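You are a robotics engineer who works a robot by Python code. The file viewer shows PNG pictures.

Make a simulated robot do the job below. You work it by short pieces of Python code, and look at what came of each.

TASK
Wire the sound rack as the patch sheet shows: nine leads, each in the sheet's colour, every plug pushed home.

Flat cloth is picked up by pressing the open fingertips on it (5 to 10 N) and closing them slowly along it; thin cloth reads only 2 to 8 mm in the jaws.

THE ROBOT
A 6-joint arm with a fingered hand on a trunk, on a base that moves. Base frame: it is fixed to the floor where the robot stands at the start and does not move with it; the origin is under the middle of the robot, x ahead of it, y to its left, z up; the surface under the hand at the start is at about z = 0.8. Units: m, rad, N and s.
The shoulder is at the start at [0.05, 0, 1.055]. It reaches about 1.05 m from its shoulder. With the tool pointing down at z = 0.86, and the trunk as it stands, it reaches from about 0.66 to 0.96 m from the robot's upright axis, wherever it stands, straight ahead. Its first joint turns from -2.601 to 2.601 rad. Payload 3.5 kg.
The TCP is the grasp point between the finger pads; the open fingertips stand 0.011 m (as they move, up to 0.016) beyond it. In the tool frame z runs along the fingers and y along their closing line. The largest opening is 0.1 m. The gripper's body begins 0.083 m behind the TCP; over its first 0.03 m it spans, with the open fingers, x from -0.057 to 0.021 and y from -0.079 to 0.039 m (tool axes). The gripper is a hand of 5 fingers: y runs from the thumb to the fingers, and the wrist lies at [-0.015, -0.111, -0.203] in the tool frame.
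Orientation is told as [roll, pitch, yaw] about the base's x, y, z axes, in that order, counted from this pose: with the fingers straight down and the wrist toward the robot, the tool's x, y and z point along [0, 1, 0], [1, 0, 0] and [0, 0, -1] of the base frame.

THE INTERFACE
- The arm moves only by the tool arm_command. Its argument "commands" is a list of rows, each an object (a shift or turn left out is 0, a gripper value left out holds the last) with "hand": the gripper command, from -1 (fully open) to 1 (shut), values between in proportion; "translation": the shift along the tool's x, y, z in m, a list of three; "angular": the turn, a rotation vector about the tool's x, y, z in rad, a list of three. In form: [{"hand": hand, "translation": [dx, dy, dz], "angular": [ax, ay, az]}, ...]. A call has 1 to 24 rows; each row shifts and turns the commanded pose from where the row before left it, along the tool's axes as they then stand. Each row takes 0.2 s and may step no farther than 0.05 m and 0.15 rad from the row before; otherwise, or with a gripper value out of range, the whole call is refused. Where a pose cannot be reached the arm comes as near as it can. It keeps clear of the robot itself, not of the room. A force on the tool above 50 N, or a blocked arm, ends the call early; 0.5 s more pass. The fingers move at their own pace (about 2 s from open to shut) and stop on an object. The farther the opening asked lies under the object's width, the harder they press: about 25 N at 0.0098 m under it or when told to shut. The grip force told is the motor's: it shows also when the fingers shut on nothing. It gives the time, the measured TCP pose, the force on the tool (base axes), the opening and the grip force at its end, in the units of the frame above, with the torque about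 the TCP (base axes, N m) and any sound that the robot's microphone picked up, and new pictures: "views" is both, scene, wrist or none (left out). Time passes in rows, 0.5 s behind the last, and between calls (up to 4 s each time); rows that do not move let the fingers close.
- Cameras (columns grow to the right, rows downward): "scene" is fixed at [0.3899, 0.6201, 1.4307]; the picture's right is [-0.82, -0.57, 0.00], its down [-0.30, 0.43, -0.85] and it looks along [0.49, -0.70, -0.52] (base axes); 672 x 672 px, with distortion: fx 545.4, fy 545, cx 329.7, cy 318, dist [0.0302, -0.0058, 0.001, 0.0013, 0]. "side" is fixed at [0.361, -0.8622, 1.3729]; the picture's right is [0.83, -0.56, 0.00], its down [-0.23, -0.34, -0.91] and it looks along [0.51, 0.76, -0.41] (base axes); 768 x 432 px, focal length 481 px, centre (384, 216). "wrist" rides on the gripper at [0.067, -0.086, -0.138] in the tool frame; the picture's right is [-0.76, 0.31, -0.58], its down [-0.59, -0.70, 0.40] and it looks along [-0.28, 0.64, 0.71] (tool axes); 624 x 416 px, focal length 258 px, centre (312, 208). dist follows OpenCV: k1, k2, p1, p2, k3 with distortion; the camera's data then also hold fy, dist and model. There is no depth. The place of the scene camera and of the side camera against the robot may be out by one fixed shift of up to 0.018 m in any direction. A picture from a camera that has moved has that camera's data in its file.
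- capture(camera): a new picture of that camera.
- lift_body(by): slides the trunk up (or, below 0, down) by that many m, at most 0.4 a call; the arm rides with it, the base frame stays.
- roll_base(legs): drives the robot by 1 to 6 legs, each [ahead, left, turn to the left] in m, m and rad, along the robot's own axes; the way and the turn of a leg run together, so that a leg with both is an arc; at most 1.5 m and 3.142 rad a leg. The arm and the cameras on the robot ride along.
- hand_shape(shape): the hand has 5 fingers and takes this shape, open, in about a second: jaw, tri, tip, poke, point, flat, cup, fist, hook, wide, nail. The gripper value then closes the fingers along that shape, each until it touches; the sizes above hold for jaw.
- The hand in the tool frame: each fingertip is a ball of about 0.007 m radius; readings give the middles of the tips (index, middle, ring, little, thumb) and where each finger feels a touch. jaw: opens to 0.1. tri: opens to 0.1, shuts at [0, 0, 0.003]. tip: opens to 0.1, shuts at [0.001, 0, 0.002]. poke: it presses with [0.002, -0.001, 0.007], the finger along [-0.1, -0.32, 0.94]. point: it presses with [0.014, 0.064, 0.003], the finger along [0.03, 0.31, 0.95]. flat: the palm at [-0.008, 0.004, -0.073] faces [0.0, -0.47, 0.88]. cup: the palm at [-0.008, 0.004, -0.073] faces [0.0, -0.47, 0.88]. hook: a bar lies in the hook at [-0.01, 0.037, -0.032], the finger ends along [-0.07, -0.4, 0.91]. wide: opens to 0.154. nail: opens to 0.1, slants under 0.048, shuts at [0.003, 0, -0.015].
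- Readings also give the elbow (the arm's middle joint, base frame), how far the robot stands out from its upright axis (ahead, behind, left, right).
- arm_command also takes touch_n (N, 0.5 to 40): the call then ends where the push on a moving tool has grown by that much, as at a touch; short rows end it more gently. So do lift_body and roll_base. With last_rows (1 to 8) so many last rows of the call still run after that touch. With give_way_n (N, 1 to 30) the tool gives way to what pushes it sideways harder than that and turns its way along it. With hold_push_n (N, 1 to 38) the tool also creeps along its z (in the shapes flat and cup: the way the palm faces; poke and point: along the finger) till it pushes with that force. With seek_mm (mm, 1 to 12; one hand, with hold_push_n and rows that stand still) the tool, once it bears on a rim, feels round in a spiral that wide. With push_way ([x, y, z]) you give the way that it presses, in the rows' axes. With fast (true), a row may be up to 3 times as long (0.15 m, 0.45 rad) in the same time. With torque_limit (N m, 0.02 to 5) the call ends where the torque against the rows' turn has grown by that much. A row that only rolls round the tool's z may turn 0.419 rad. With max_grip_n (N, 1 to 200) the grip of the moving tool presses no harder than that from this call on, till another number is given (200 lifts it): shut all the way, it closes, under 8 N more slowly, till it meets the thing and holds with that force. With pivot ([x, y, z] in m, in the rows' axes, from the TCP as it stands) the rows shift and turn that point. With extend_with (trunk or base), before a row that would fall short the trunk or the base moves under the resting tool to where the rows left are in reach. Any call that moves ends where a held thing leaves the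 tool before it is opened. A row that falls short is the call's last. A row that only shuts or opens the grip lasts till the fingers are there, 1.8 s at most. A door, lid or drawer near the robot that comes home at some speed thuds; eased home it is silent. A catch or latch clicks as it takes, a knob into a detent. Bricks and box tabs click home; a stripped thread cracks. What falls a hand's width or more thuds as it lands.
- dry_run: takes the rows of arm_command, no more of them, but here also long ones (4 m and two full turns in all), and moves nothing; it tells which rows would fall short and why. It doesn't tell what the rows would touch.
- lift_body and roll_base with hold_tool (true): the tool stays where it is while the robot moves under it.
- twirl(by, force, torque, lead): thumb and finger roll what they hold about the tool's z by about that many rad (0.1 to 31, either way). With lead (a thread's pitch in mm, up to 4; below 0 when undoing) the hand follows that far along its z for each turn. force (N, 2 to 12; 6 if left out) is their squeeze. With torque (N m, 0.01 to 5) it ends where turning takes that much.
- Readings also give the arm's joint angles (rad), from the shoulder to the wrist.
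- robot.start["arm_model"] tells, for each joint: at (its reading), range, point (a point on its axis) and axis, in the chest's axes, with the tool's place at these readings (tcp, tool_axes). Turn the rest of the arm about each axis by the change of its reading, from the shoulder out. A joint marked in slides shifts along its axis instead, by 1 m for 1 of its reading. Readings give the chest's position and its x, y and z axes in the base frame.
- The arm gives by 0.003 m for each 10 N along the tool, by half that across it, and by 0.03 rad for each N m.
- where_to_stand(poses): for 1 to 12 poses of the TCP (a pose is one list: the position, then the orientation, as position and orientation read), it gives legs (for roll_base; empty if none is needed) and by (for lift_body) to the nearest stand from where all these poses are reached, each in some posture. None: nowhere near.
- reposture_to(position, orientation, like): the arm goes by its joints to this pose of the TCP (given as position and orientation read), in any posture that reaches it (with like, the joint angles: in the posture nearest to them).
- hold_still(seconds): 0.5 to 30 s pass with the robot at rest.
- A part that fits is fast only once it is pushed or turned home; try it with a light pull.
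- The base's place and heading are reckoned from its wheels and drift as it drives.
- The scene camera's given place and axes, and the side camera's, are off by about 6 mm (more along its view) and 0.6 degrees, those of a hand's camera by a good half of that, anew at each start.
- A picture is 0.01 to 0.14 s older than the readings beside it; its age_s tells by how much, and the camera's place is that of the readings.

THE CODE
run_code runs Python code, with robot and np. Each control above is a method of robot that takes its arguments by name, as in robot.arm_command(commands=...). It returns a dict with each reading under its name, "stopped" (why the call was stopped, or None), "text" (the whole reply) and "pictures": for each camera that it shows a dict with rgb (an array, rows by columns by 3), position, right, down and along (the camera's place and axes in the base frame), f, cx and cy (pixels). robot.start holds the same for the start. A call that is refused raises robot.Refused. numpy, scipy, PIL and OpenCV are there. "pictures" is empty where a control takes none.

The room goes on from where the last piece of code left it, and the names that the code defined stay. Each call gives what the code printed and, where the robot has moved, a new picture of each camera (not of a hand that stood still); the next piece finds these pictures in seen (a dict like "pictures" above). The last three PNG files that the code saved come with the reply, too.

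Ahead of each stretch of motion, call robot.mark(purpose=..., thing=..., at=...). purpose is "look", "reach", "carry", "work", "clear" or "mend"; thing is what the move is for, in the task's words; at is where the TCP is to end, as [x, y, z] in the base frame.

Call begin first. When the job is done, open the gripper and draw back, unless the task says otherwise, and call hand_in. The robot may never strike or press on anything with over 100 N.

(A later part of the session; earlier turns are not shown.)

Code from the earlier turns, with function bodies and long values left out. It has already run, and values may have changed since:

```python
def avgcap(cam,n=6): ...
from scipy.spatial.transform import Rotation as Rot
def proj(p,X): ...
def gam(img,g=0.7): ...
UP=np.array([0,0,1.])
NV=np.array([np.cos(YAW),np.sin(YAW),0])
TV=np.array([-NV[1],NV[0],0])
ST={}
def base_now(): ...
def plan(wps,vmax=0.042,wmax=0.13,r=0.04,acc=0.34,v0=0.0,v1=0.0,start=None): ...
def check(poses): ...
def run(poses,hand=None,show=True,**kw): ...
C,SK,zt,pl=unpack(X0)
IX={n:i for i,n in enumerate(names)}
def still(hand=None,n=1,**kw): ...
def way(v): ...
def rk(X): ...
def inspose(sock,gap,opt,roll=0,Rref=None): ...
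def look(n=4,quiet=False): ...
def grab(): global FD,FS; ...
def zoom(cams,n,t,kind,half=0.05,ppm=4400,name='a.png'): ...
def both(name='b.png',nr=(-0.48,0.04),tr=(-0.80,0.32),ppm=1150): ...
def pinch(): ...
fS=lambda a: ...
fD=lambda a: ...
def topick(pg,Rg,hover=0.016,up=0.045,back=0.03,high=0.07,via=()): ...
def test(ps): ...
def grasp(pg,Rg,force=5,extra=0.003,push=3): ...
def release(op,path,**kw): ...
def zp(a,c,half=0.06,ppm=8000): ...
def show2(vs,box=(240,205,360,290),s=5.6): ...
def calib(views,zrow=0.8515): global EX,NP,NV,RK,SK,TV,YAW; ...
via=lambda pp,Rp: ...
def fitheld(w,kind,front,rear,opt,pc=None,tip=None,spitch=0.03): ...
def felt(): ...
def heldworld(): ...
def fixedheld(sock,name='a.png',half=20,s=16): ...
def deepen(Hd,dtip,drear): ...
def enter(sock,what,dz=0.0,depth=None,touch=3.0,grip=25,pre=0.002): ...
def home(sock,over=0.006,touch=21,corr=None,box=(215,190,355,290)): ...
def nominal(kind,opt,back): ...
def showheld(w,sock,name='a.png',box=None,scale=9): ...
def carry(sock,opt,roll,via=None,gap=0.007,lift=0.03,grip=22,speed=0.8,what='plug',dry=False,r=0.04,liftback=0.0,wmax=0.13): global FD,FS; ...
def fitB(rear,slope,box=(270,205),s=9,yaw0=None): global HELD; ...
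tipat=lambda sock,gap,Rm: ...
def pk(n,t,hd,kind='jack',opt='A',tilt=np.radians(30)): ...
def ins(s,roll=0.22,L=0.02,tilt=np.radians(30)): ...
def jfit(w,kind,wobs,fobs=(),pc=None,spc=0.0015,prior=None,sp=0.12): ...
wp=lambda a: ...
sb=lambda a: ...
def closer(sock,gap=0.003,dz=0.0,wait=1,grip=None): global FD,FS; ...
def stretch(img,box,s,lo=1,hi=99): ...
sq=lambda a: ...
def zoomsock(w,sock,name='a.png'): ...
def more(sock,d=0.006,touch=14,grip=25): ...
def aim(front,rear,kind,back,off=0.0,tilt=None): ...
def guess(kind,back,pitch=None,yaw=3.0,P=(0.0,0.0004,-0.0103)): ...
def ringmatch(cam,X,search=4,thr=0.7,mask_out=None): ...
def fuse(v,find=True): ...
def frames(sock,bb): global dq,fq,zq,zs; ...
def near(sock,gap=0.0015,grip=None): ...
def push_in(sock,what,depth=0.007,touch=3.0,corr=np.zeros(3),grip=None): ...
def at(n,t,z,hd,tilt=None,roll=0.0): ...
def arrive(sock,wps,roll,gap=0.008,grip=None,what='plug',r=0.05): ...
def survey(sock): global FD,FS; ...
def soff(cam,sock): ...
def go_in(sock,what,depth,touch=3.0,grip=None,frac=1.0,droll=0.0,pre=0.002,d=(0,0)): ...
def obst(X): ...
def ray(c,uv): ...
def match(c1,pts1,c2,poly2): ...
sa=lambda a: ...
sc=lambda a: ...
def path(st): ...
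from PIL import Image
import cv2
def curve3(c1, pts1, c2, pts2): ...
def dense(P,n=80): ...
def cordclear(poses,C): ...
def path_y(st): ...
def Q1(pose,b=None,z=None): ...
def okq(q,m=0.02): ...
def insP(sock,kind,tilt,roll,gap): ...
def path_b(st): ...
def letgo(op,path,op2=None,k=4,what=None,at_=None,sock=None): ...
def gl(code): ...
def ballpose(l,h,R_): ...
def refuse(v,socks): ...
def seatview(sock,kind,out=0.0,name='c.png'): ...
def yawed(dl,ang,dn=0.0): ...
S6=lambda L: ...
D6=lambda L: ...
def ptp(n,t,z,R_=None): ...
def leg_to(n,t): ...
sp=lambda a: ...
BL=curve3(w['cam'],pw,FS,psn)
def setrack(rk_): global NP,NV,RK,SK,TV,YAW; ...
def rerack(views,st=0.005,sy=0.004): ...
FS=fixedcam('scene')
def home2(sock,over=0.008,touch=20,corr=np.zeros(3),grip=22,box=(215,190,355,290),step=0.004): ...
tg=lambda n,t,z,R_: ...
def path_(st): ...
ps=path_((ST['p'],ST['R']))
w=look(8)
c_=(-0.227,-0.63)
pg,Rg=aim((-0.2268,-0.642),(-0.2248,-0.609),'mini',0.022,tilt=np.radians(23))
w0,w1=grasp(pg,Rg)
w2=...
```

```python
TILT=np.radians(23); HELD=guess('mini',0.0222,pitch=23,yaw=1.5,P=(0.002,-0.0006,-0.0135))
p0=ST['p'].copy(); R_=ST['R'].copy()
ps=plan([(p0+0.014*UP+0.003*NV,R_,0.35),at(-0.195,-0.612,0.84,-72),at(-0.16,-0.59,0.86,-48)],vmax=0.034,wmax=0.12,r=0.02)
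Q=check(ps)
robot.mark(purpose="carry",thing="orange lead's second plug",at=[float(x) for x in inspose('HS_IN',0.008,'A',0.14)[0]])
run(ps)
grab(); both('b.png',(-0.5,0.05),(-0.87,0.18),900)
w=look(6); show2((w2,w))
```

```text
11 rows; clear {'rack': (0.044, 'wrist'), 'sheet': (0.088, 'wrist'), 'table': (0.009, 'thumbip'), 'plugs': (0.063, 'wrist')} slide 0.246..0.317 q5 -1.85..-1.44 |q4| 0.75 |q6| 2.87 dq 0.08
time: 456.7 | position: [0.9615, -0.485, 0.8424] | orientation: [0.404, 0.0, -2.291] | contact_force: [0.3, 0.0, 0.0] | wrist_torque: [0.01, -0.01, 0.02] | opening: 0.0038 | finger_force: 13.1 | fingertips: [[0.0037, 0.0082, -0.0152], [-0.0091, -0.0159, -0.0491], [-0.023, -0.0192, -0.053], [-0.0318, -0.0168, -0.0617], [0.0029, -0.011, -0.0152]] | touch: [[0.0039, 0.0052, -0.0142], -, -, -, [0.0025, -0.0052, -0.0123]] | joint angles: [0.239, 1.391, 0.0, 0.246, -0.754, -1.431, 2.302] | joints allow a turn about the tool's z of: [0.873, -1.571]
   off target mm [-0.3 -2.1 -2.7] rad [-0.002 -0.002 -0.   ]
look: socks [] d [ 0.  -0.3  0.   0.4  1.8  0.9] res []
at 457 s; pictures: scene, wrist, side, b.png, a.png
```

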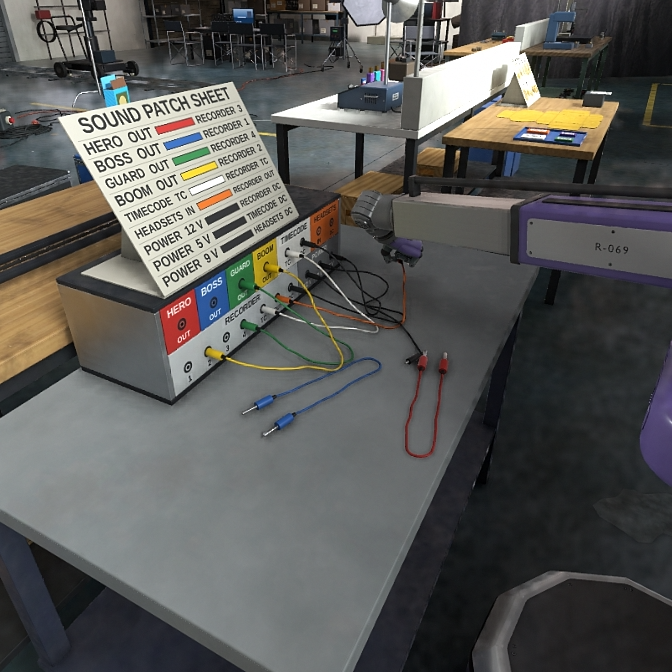

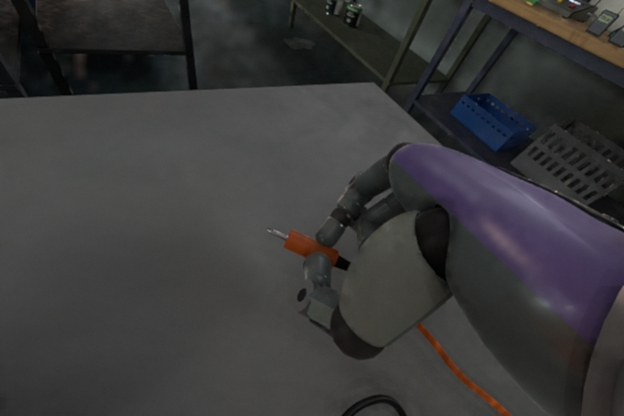

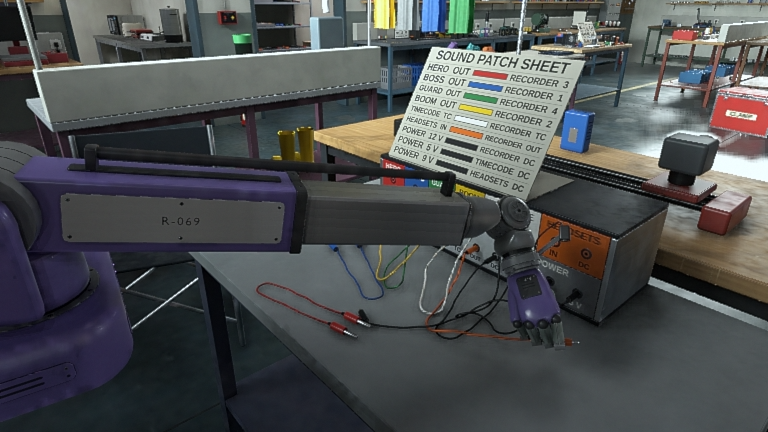

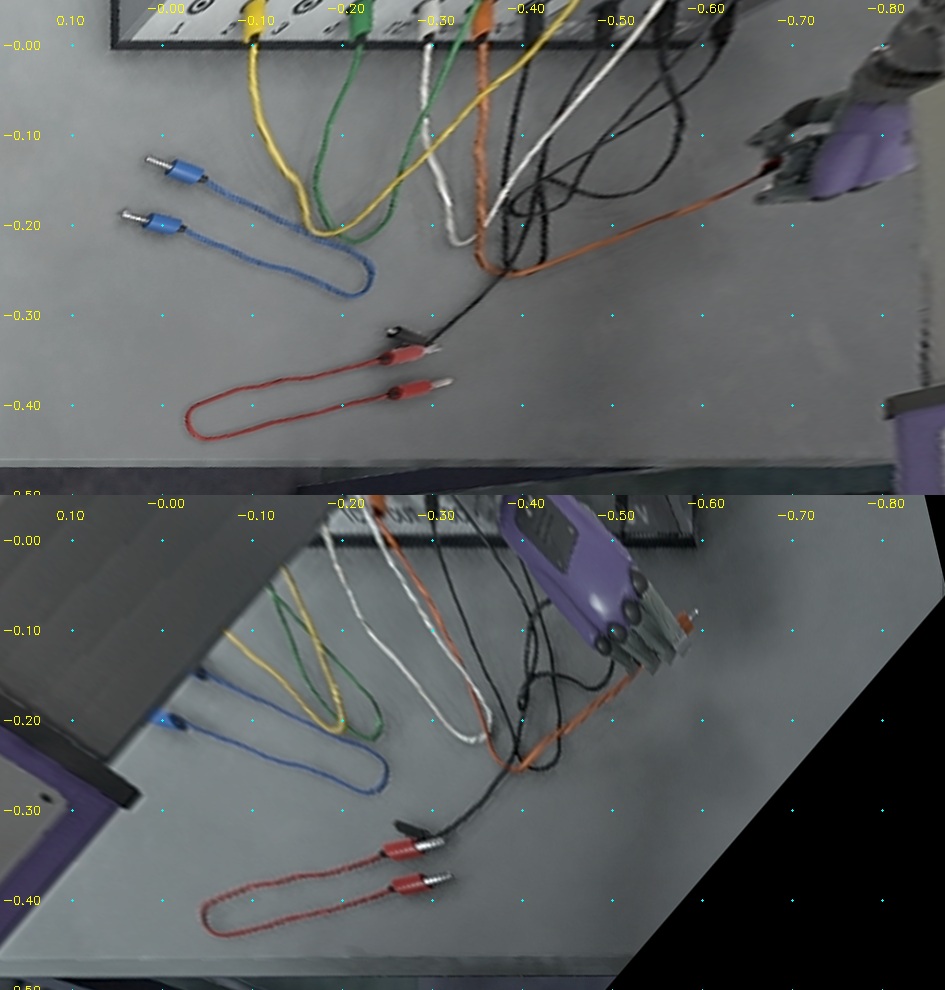

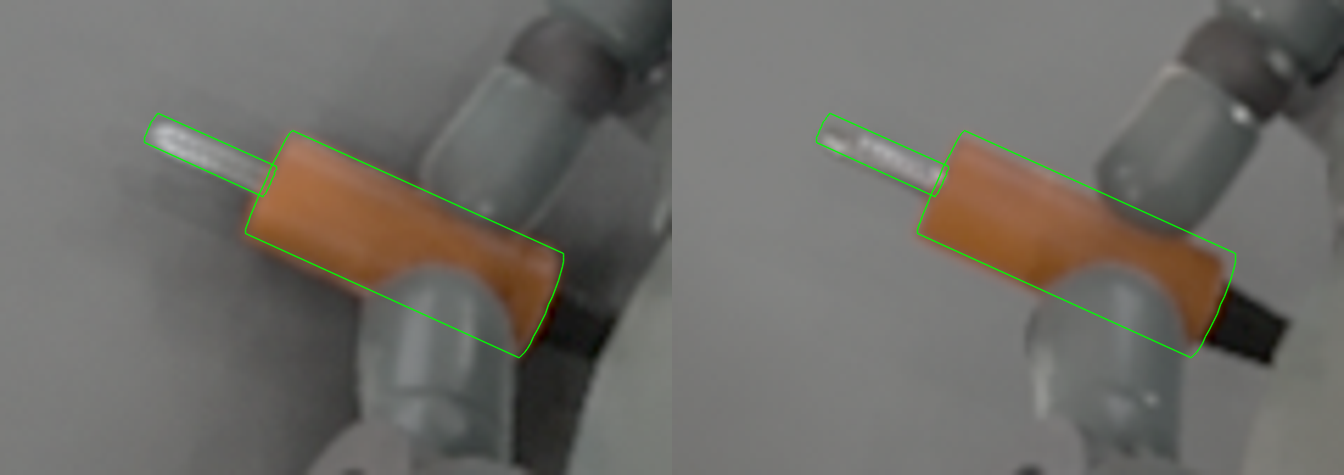

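```python
w=arrive('HS_IN',[at(-0.115,-0.53,0.915,-20,23,0.08)],0.14,what="orange lead's second plug",r=0.04)
```

```text
14 rows; clear {'rack': (0.014, 'idxdip'), 'sheet': (0.042, 'cam'), 'table': (0.054, 'thumbip'), 'plugs': (0.021, 'thumbip')} slide 0.196..0.244 q5 -1.42..-1.05 |q4| 0.75 |q6| 2.28 dq 0.10
time: 459.5 | position: [1.0646, -0.3511, 0.9263] | orientation: [0.403, 0.142, -1.427] | contact_force: [-0.4, 0.8, 0.1] | wrist_torque: [-0.02, 0.01, -0.03] | opening: 0.003 | finger_force: 12.8 | fingertips: [[0.0071, 0.0091, -0.0156], [-0.0091, -0.0159, -0.0491], [-0.0235, -0.0191, -0.0543], [-0.0327, -0.0163, -0.0626], [0.0029, -0.011, -0.0152]] | touch: [[0.0054, 0.0058, -0.0104], -, -, -, [0.0032, -0.0056, -0.0092]] | joint angles: [0.157, 1.524, 0.0, 0.218, -0.44, -1.061, 1.548] | joints allow a turn about the tool's z of: [1.222, -2.967]
   off target mm [-0.1  2.7 -0.1] rad [ 0.002  0.002 -0.   ]
look: socks ['HS_IN'] d [-1.6  0.7 -0.4 -0.4 -0.9 -1.2] res [0.03]
tip-socket (n,t,z) mm [-9.4  3.5 -0.5] axis t,z deg [-0.1 -0. ]
at 460 s; pictures: scene, wrist, side, a.png, b.png, c.png
```

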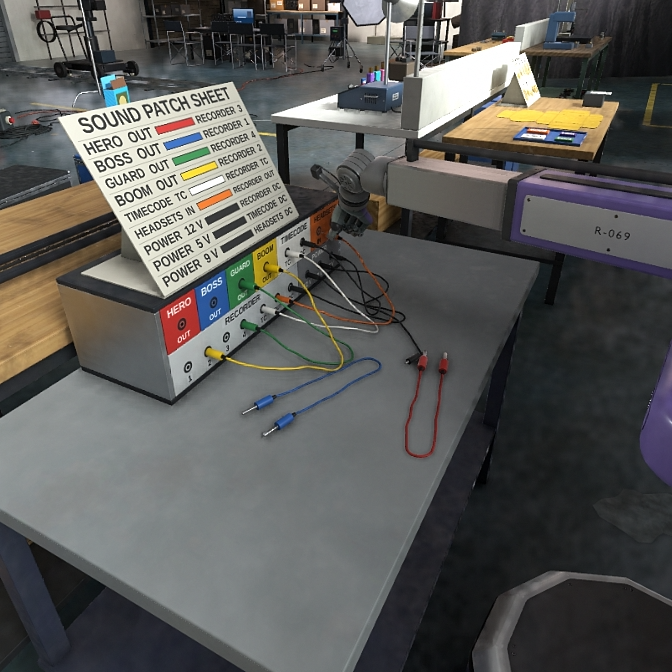

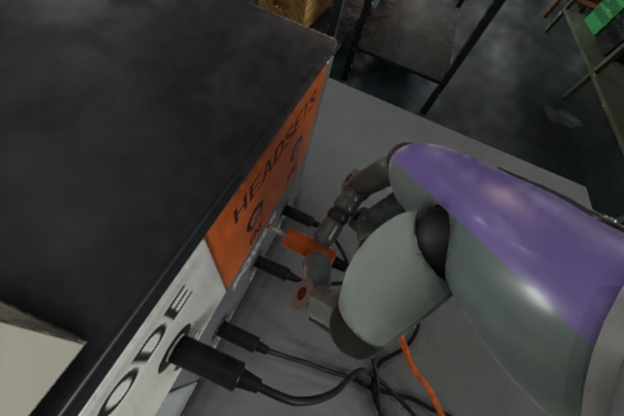

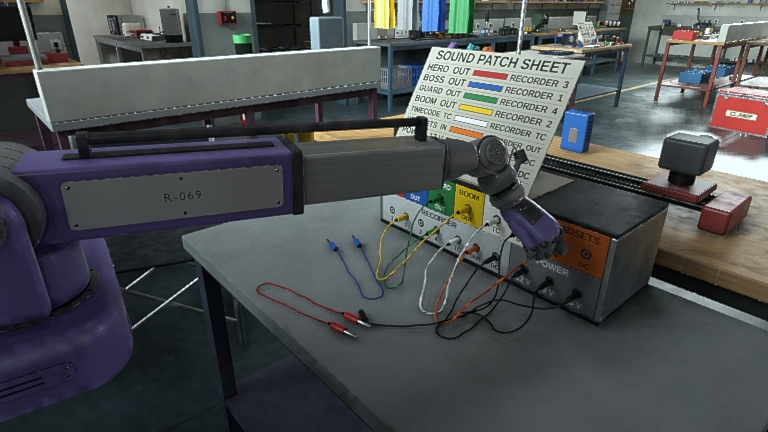

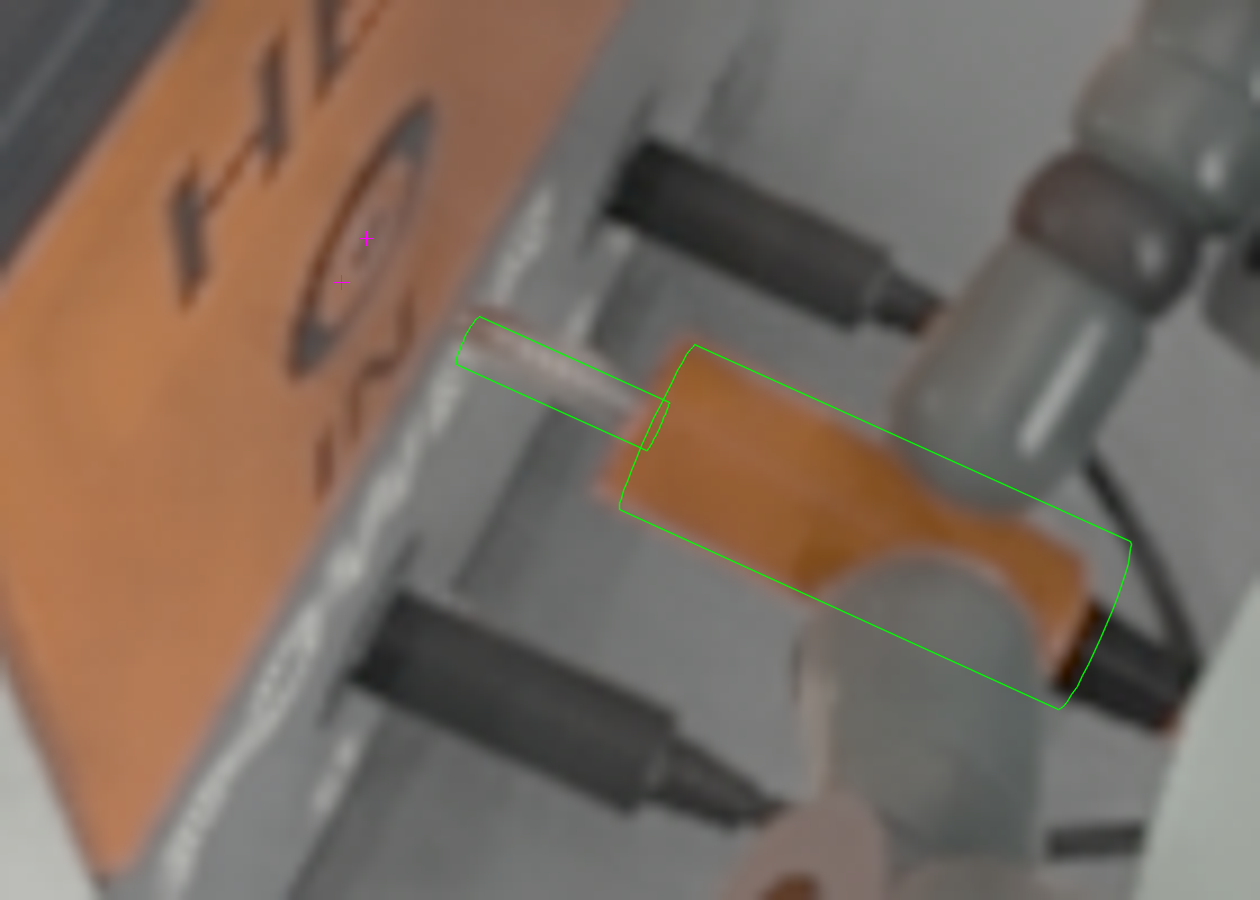

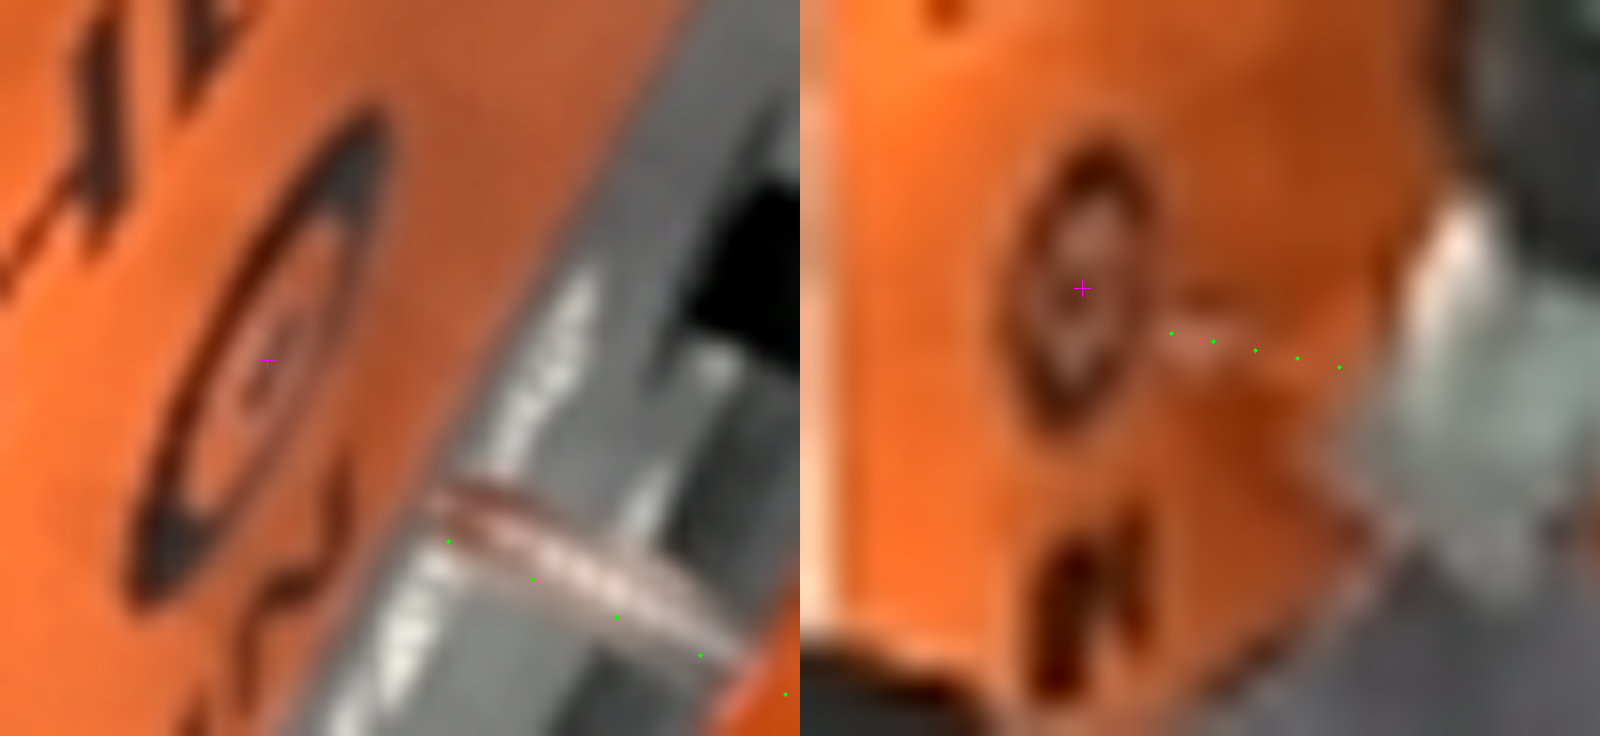

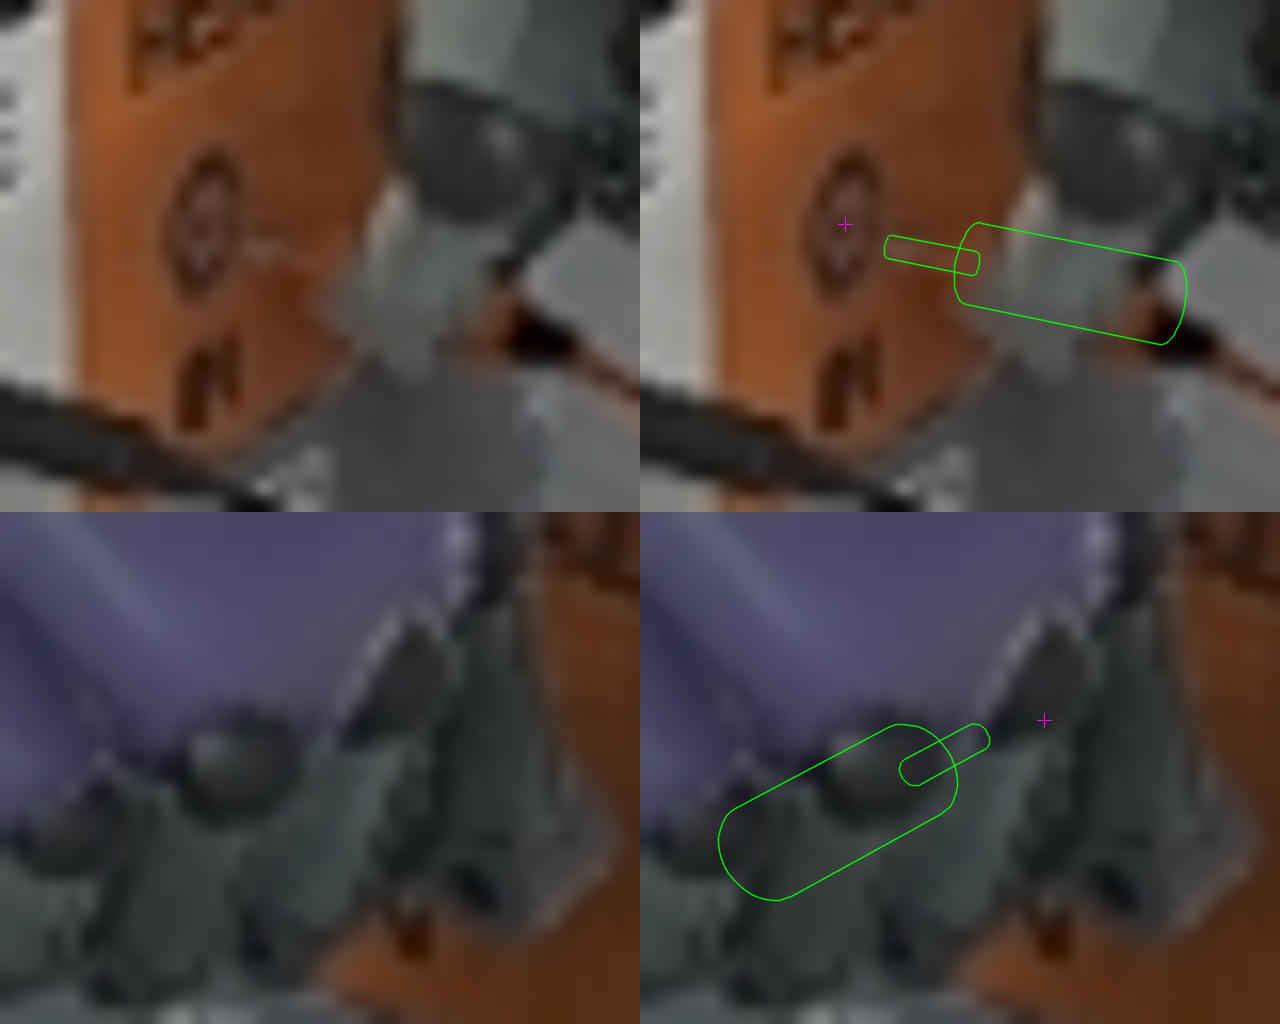

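```python
of=soff(FS,'HS_IN'); print(of)
HELD=jfit(w,'mini',[('tip',zq((432,503)),0.5),('front',wp((641,414)),0.3),('rear',wp((1070,628)),0.5)],[(FS,'tip',zs((1163,335))+of,0.35),(FS,'rear',fq((505,324))+of,0.35),(FS,'axis',fq((565,347))+of,0.3)],pc=felt(),spc=0.003)
showheld(w,'HS_IN'); fixedheld('HS_IN','c.png')
pp,Rp=inspose('HS_IN',0.002,None,Rref=ST['R']); print(np.degrees(Rot.from_matrix(Rp@ST['R'].T).as_rotvec()@np.array([NV,TV,UP]).T))
check([(pp,Rp),(pp+0.02*NV,Rp)])
```

```text
[-0.1143  0.0421]
res [ 0.6  0.1  0.1 -0.2 -0.2 -0.1  0.2  0.6  0.2 -2.4  0.2  0.4 -0.4  2.9  0.2 -1.8] 
 axis at pinch [  1.2   0.5 -10.3] behind front 23.1 pitch 18.6 yaw 2.0
tip-socket (n,t,z) mm [-8.   2.1 -1.1] axis t,z deg [-1.3  4.2]
[-0.      4.1802  1.2775]
2 rows; clear {'rack': (0.014, 'idxdip'), 'sheet': (0.035, 'cam'), 'table': (0.139, 'idxdip'), 'plugs': (0.022, 'thumbip')} slide 0.235..0.254 q5 -1.13..-1.13 |q4| 0.44 |q6| 1.49 dq 0.02
at 460 s; pictures: a.png, c.png
```

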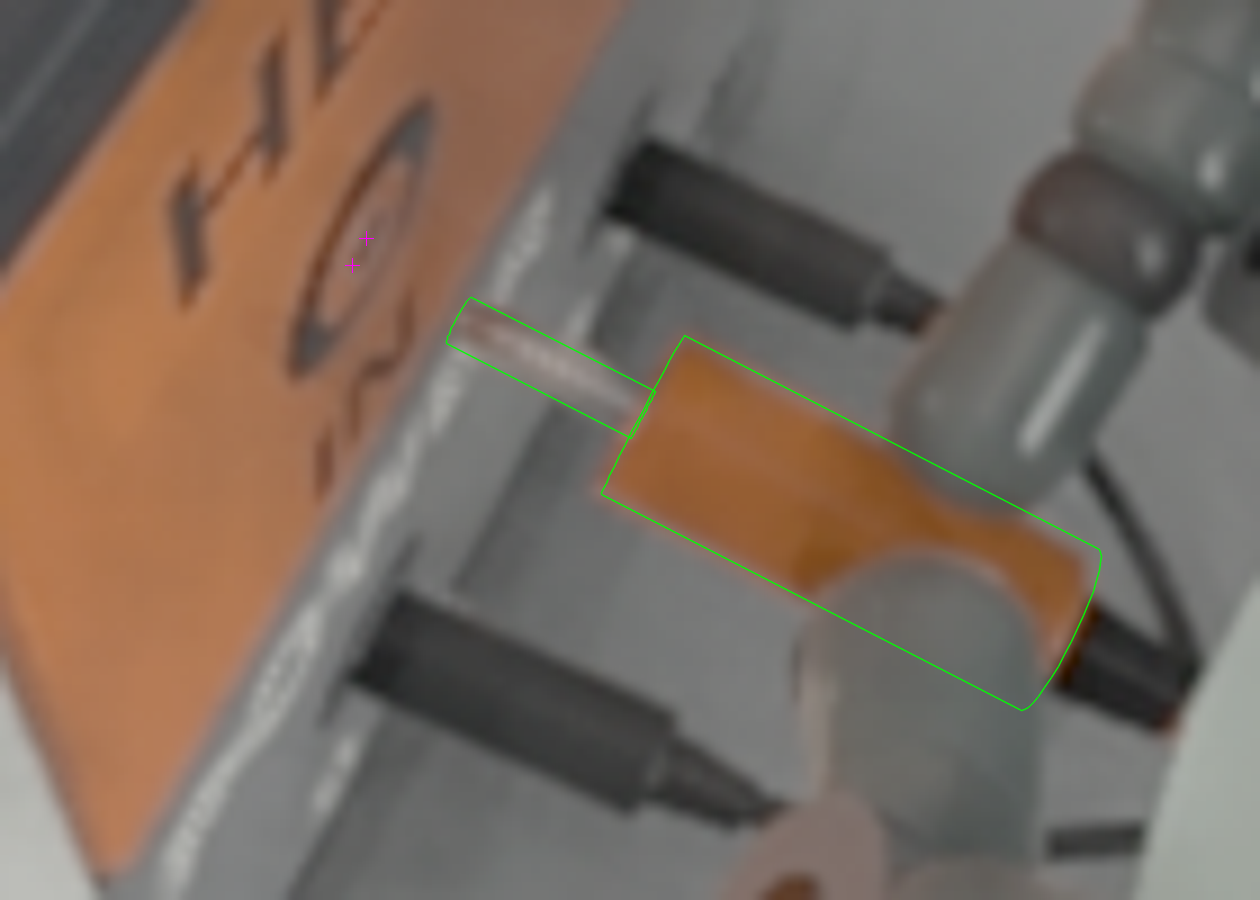

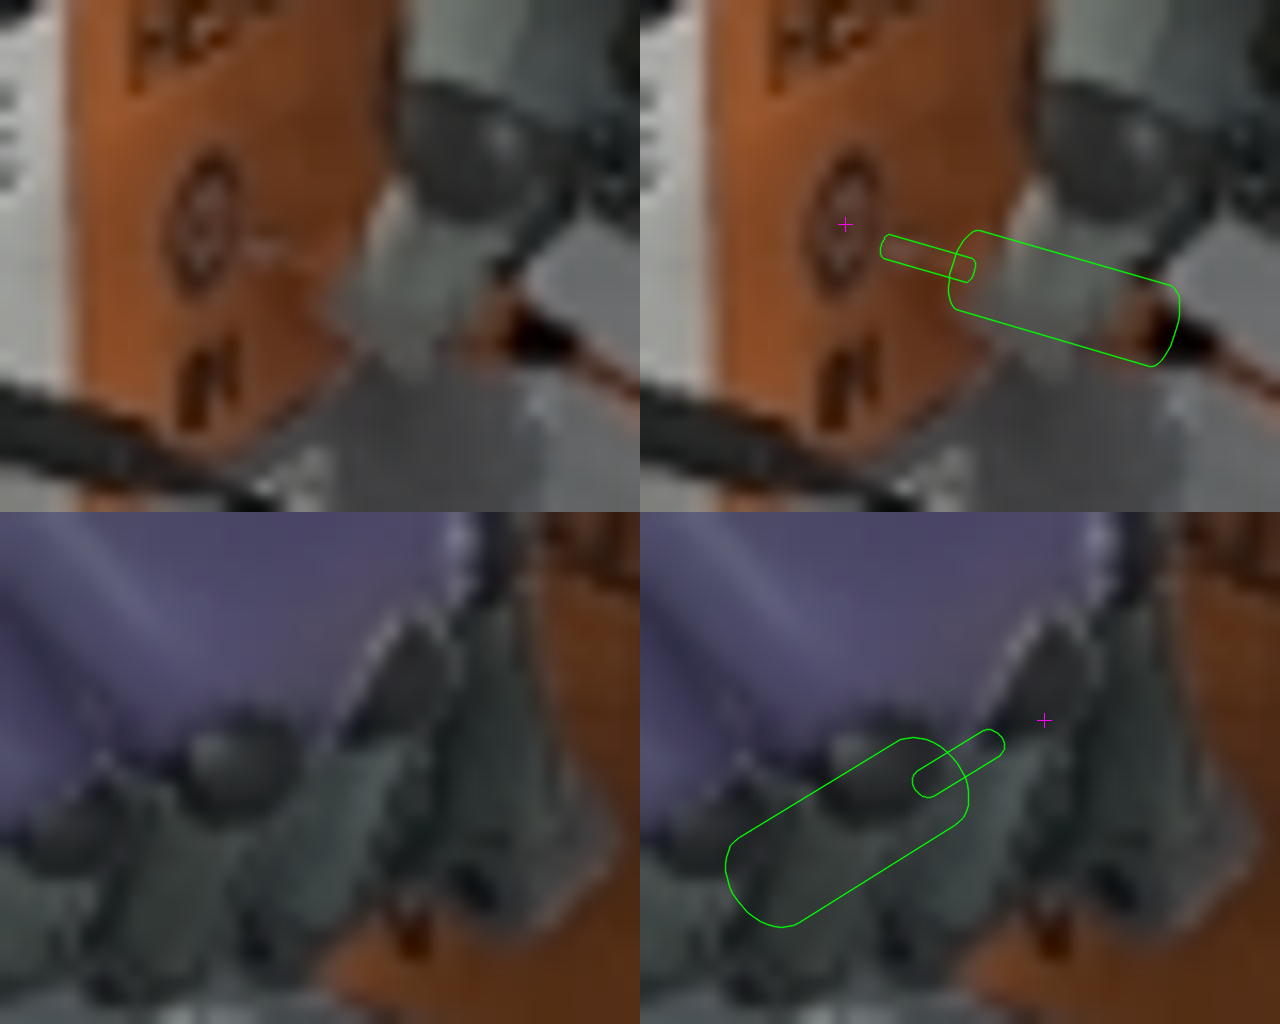

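```python
w,e,r=go_in('HS_IN',"orange lead's plug into HEADSETS IN",0.008,3.5)
FS['rgb']=avgcap('scene',16)['rgb']; fixedheld('HS_IN','c.png')
```

```text
8 rows; clear {'rack': (0.014, 'idxdip'), 'sheet': (0.035, 'cam'), 'table': (0.137, 'idxdip'), 'plugs': (0.02, 'thumbip')} slide 0.225..0.254 q5 -1.13..-1.10 |q4| 0.44 |q6| 1.51 dq 0.03
time: 461.4 | position: [1.0723, -0.3522, 0.93] | orientation: [0.328, 0.138, -1.413] | contact_force: [-0.2, 0.3, -0.5] | wrist_torque: [0.02, 0.0, -0.01] | opening: 0.0027 | finger_force: 13.2 | fingertips: [[0.0051, 0.0083, -0.0152], [-0.0091, -0.0159, -0.0491], [-0.0235, -0.0191, -0.0543], [-0.0327, -0.0163, -0.0626], [0.0042, -0.0108, -0.0149]] | touch: [[0.0033, 0.0058, -0.0101], -, -, -, [0.0018, -0.0064, -0.0086]] | joint angles: [0.155, 1.539, 0.0, 0.239, -0.436, -1.131, 1.484] | joints allow a turn about the tool's z of: [0.873, -2.793] | stopped in row 6: the force on the tool changed by as much as was asked; the commanded pose now lies on the row's line, as far along as the tool got
   off target mm [-6.  -0.7  0.4] rad [-0.006  0.002  0.004]
look: socks [] d [-0.6  0.7 -0.3  1.7  1.  -1.2] res []
entered [ 1.4  0.9 -0. ]
tip-socket (n,t,z) mm [ 1.4  0.9 -0. ] axis t,z deg [ 0.2 -0.2]
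at 461 s; pictures: scene, wrist, side, a.png, c.png
```

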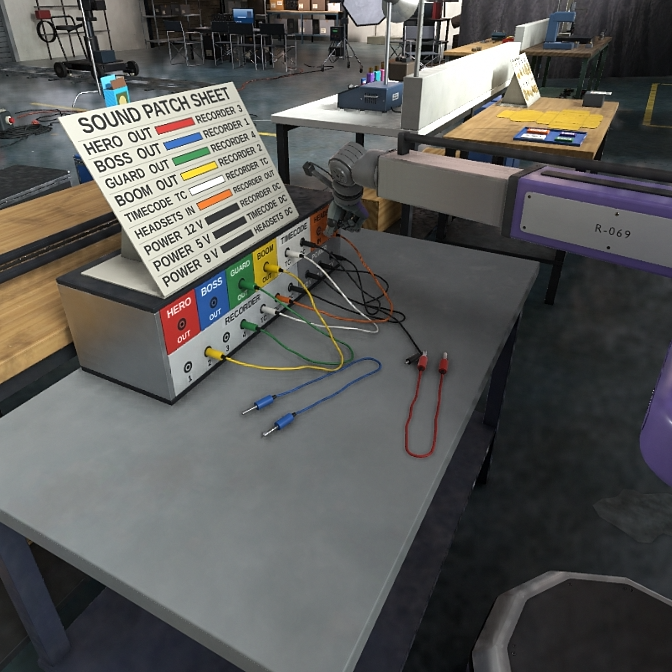

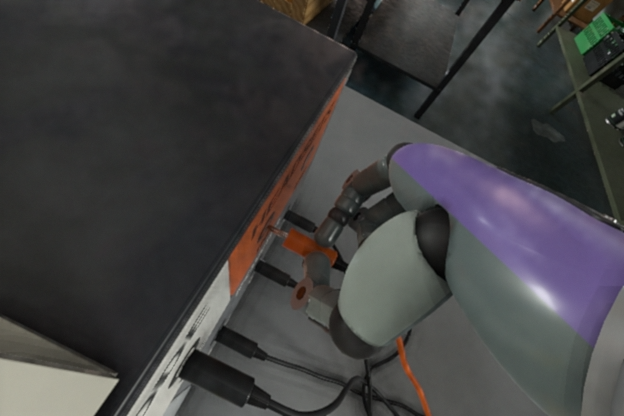

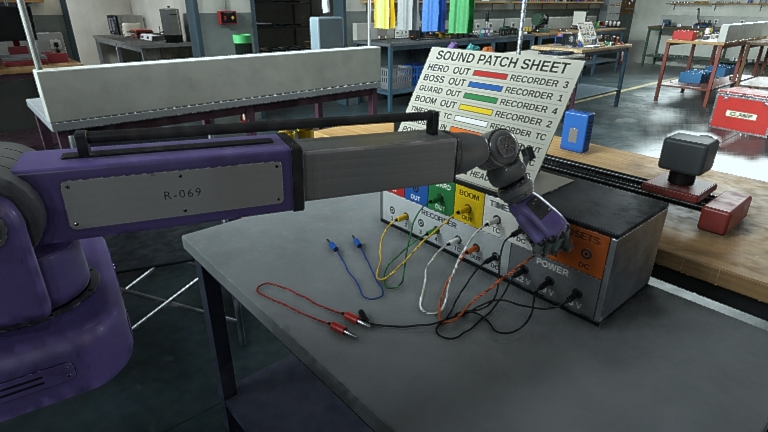

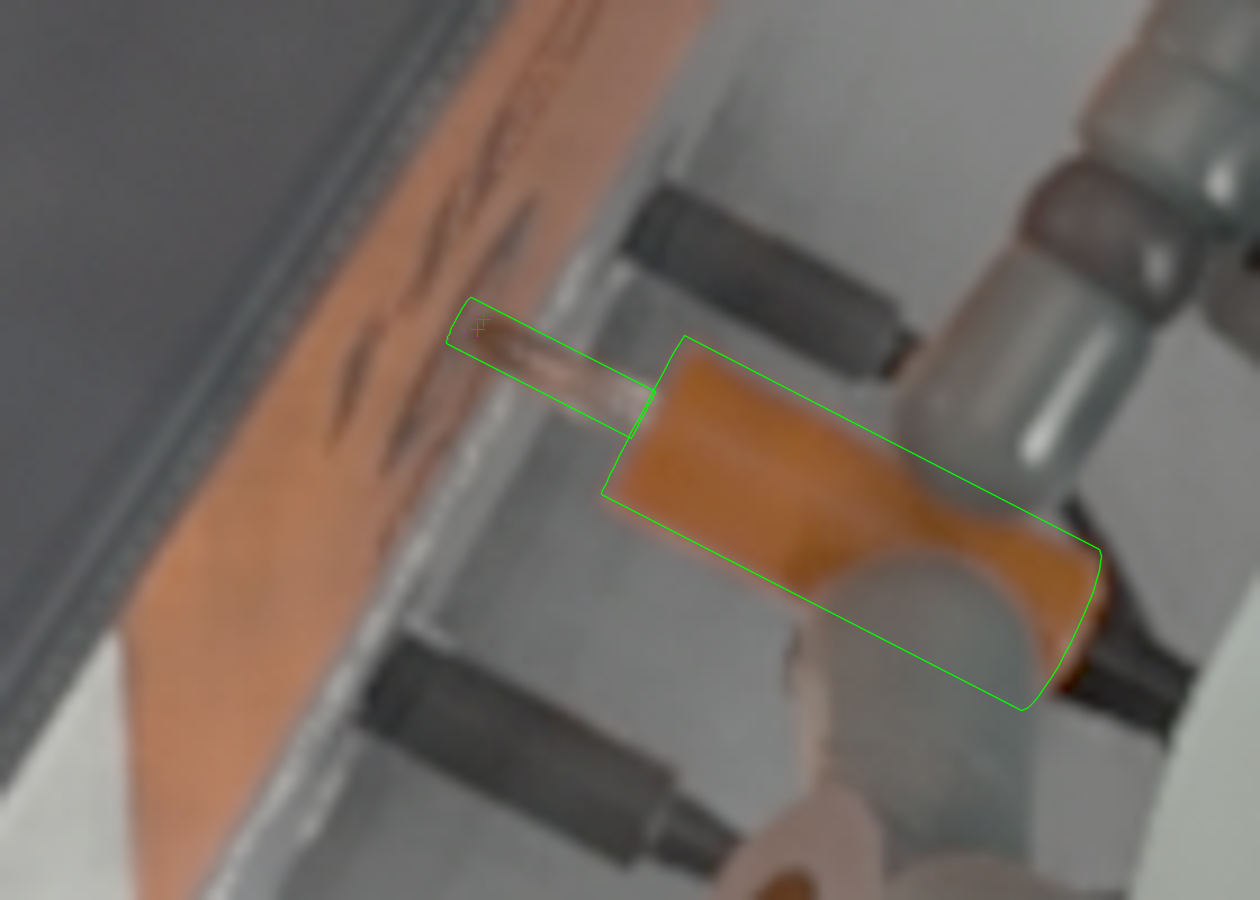

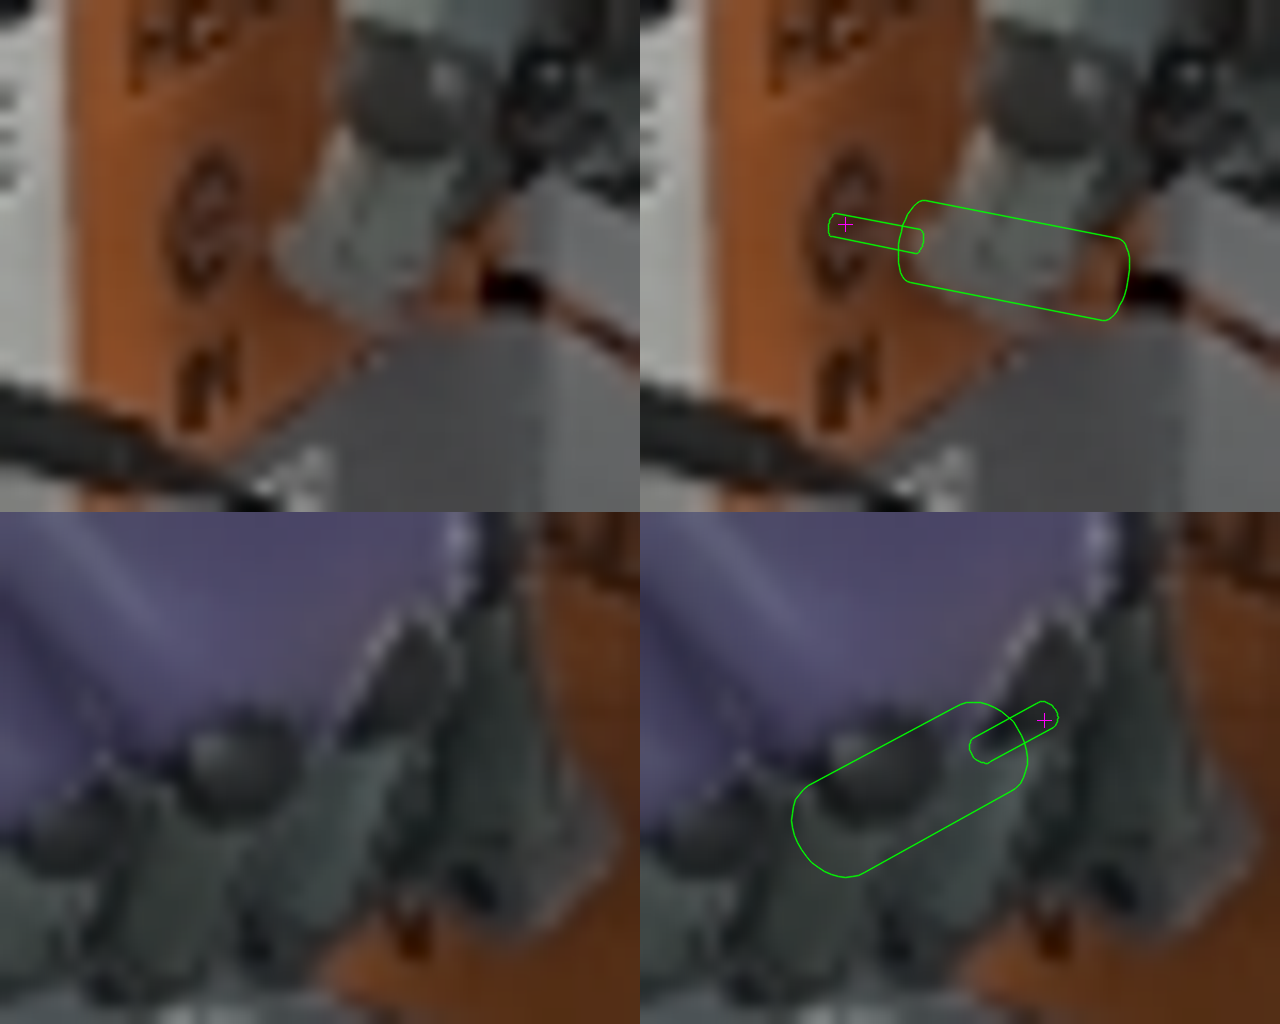

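```python
w=look(24,True); FS['rgb']=avgcap('scene',48)['rgb']; bb=zoomsock(w,'HS_IN','b.png'); frames('HS_IN',bb)
u,v=proj(FS,SK[IX['HS_IN']])[0]; b2=(int(u)-8,int(v)-9,int(u)+12,int(v)+9)
im=np.asarray(FS['rgb'],float)[b2[1]:b2[3],b2[0]:b2[2]]
ch=[im[...,2],im[...,0]-im[...,2]]
ims=[cv2.resize(((c-c.min())/(c.max()-c.min())*255).astype(np.uint8),None,fx=36,fy=36,interpolation=cv2.INTER_CUBIC) for c in ch]
Image.fromarray(np.hstack(ims)).save('a.png'); print((np.array([u,v])-b2[:2])*36)
```

```text
[317.6178 324.5159]
at 461 s; pictures: b.png, a.png
```

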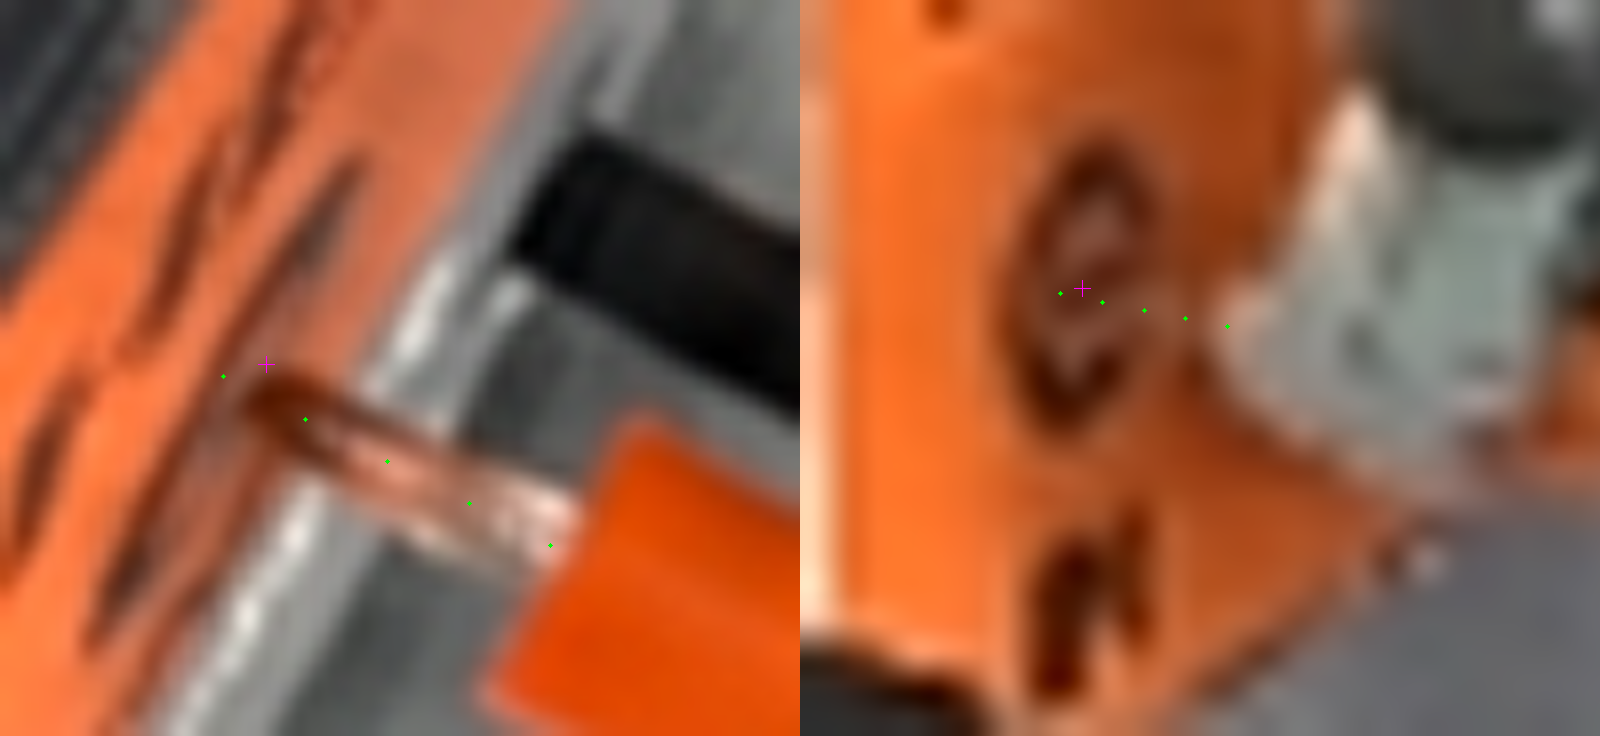

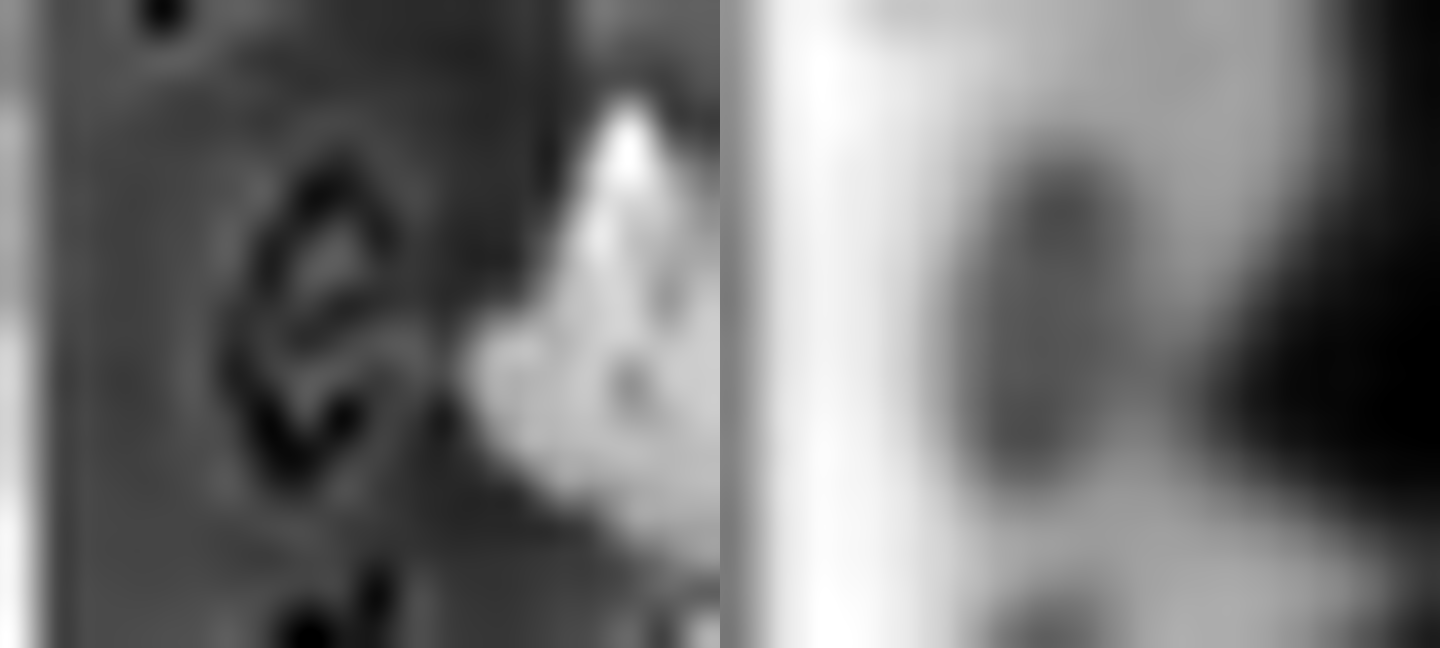

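```python
print(C['scene'].keys(), 'rgb' in C['scene'])
bg=np.asarray(C['scene']['rgb'],float) if 'rgb' in C['scene'] else np.asarray(robot.start['pictures']['scene']['rgb'],float)
b2=(int(u)-8,int(v)-9,int(u)+12,int(v)+9)
cur=np.asarray(FS['rgb'],float)[b2[1]:b2[3],b2[0]:b2[2]]; bgc=bg[b2[1]:b2[3],b2[0]:b2[2]]
lum=lambda a:a@np.array([0.3,0.59,0.11])
k=cv2.GaussianBlur(lum(cur)[:, :9].mean()*np.ones((18,20)),(0,0),1)/lum(bgc)[:, :9].mean()
d=lum(cur)/lum(bgc)
ims=[cv2.resize(np.clip(c,0,255).astype(np.uint8),None,fx=26,fy=26,interpolation=cv2.INTER_CUBIC) for c in (lum(bgc)*1.6,lum(cur)*2.0,(d-0.3)*200)]
out=np.hstack(ims); out=cv2.cvtColor(out,cv2.COLOR_GRAY2RGB)
for j in range(3):
    for s in (0,-0.005,-0.01): cv2.circle(out,tuple(int(x) for x in (proj(FS,SK[IX['HS_IN']]+s*NV)[0]-of-b2[:2])*26+[j*520,0]),2,(255,0,255),-1)
Image.fromarray(out).save('a.png'); print(d[5:14,5:15].round(2))
```

```text
dict_keys(['position', 'right', 'down', 'along', 'f', 'cx', 'cy', 'fy', 'dist', 'model', 'age_s', 'rgb', 'std']) True
[[0.73 0.7  0.63 0.68 0.82 0.66 0.56 0.53 0.55 0.54]
 [0.73 0.68 0.66 0.64 0.58 0.64 0.52 0.48 0.5  0.55]
 [0.73 0.68 0.69 0.53 0.51 0.58 0.53 0.47 0.47 0.51]
 [0.7  0.66 0.62 0.59 0.42 0.56 0.5  0.46 0.58 0.63]
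 [0.7  0.66 0.59 0.56 0.51 0.79 0.59 0.53 0.82 0.93]
 [0.71 0.67 0.57 0.51 0.53 0.62 0.54 0.55 0.86 0.85]
 [0.72 0.67 0.61 0.52 0.58 0.55 0.48 0.38 0.72 0.83]
 [0.73 0.67 0.64 0.7  0.63 0.51 0.47 0.43 0.57 0.82]
 [0.78 0.69 0.65 0.62 0.6  0.55 0.53 0.47 0.46 0.53]]
at 461 s; pictures: a.png
```

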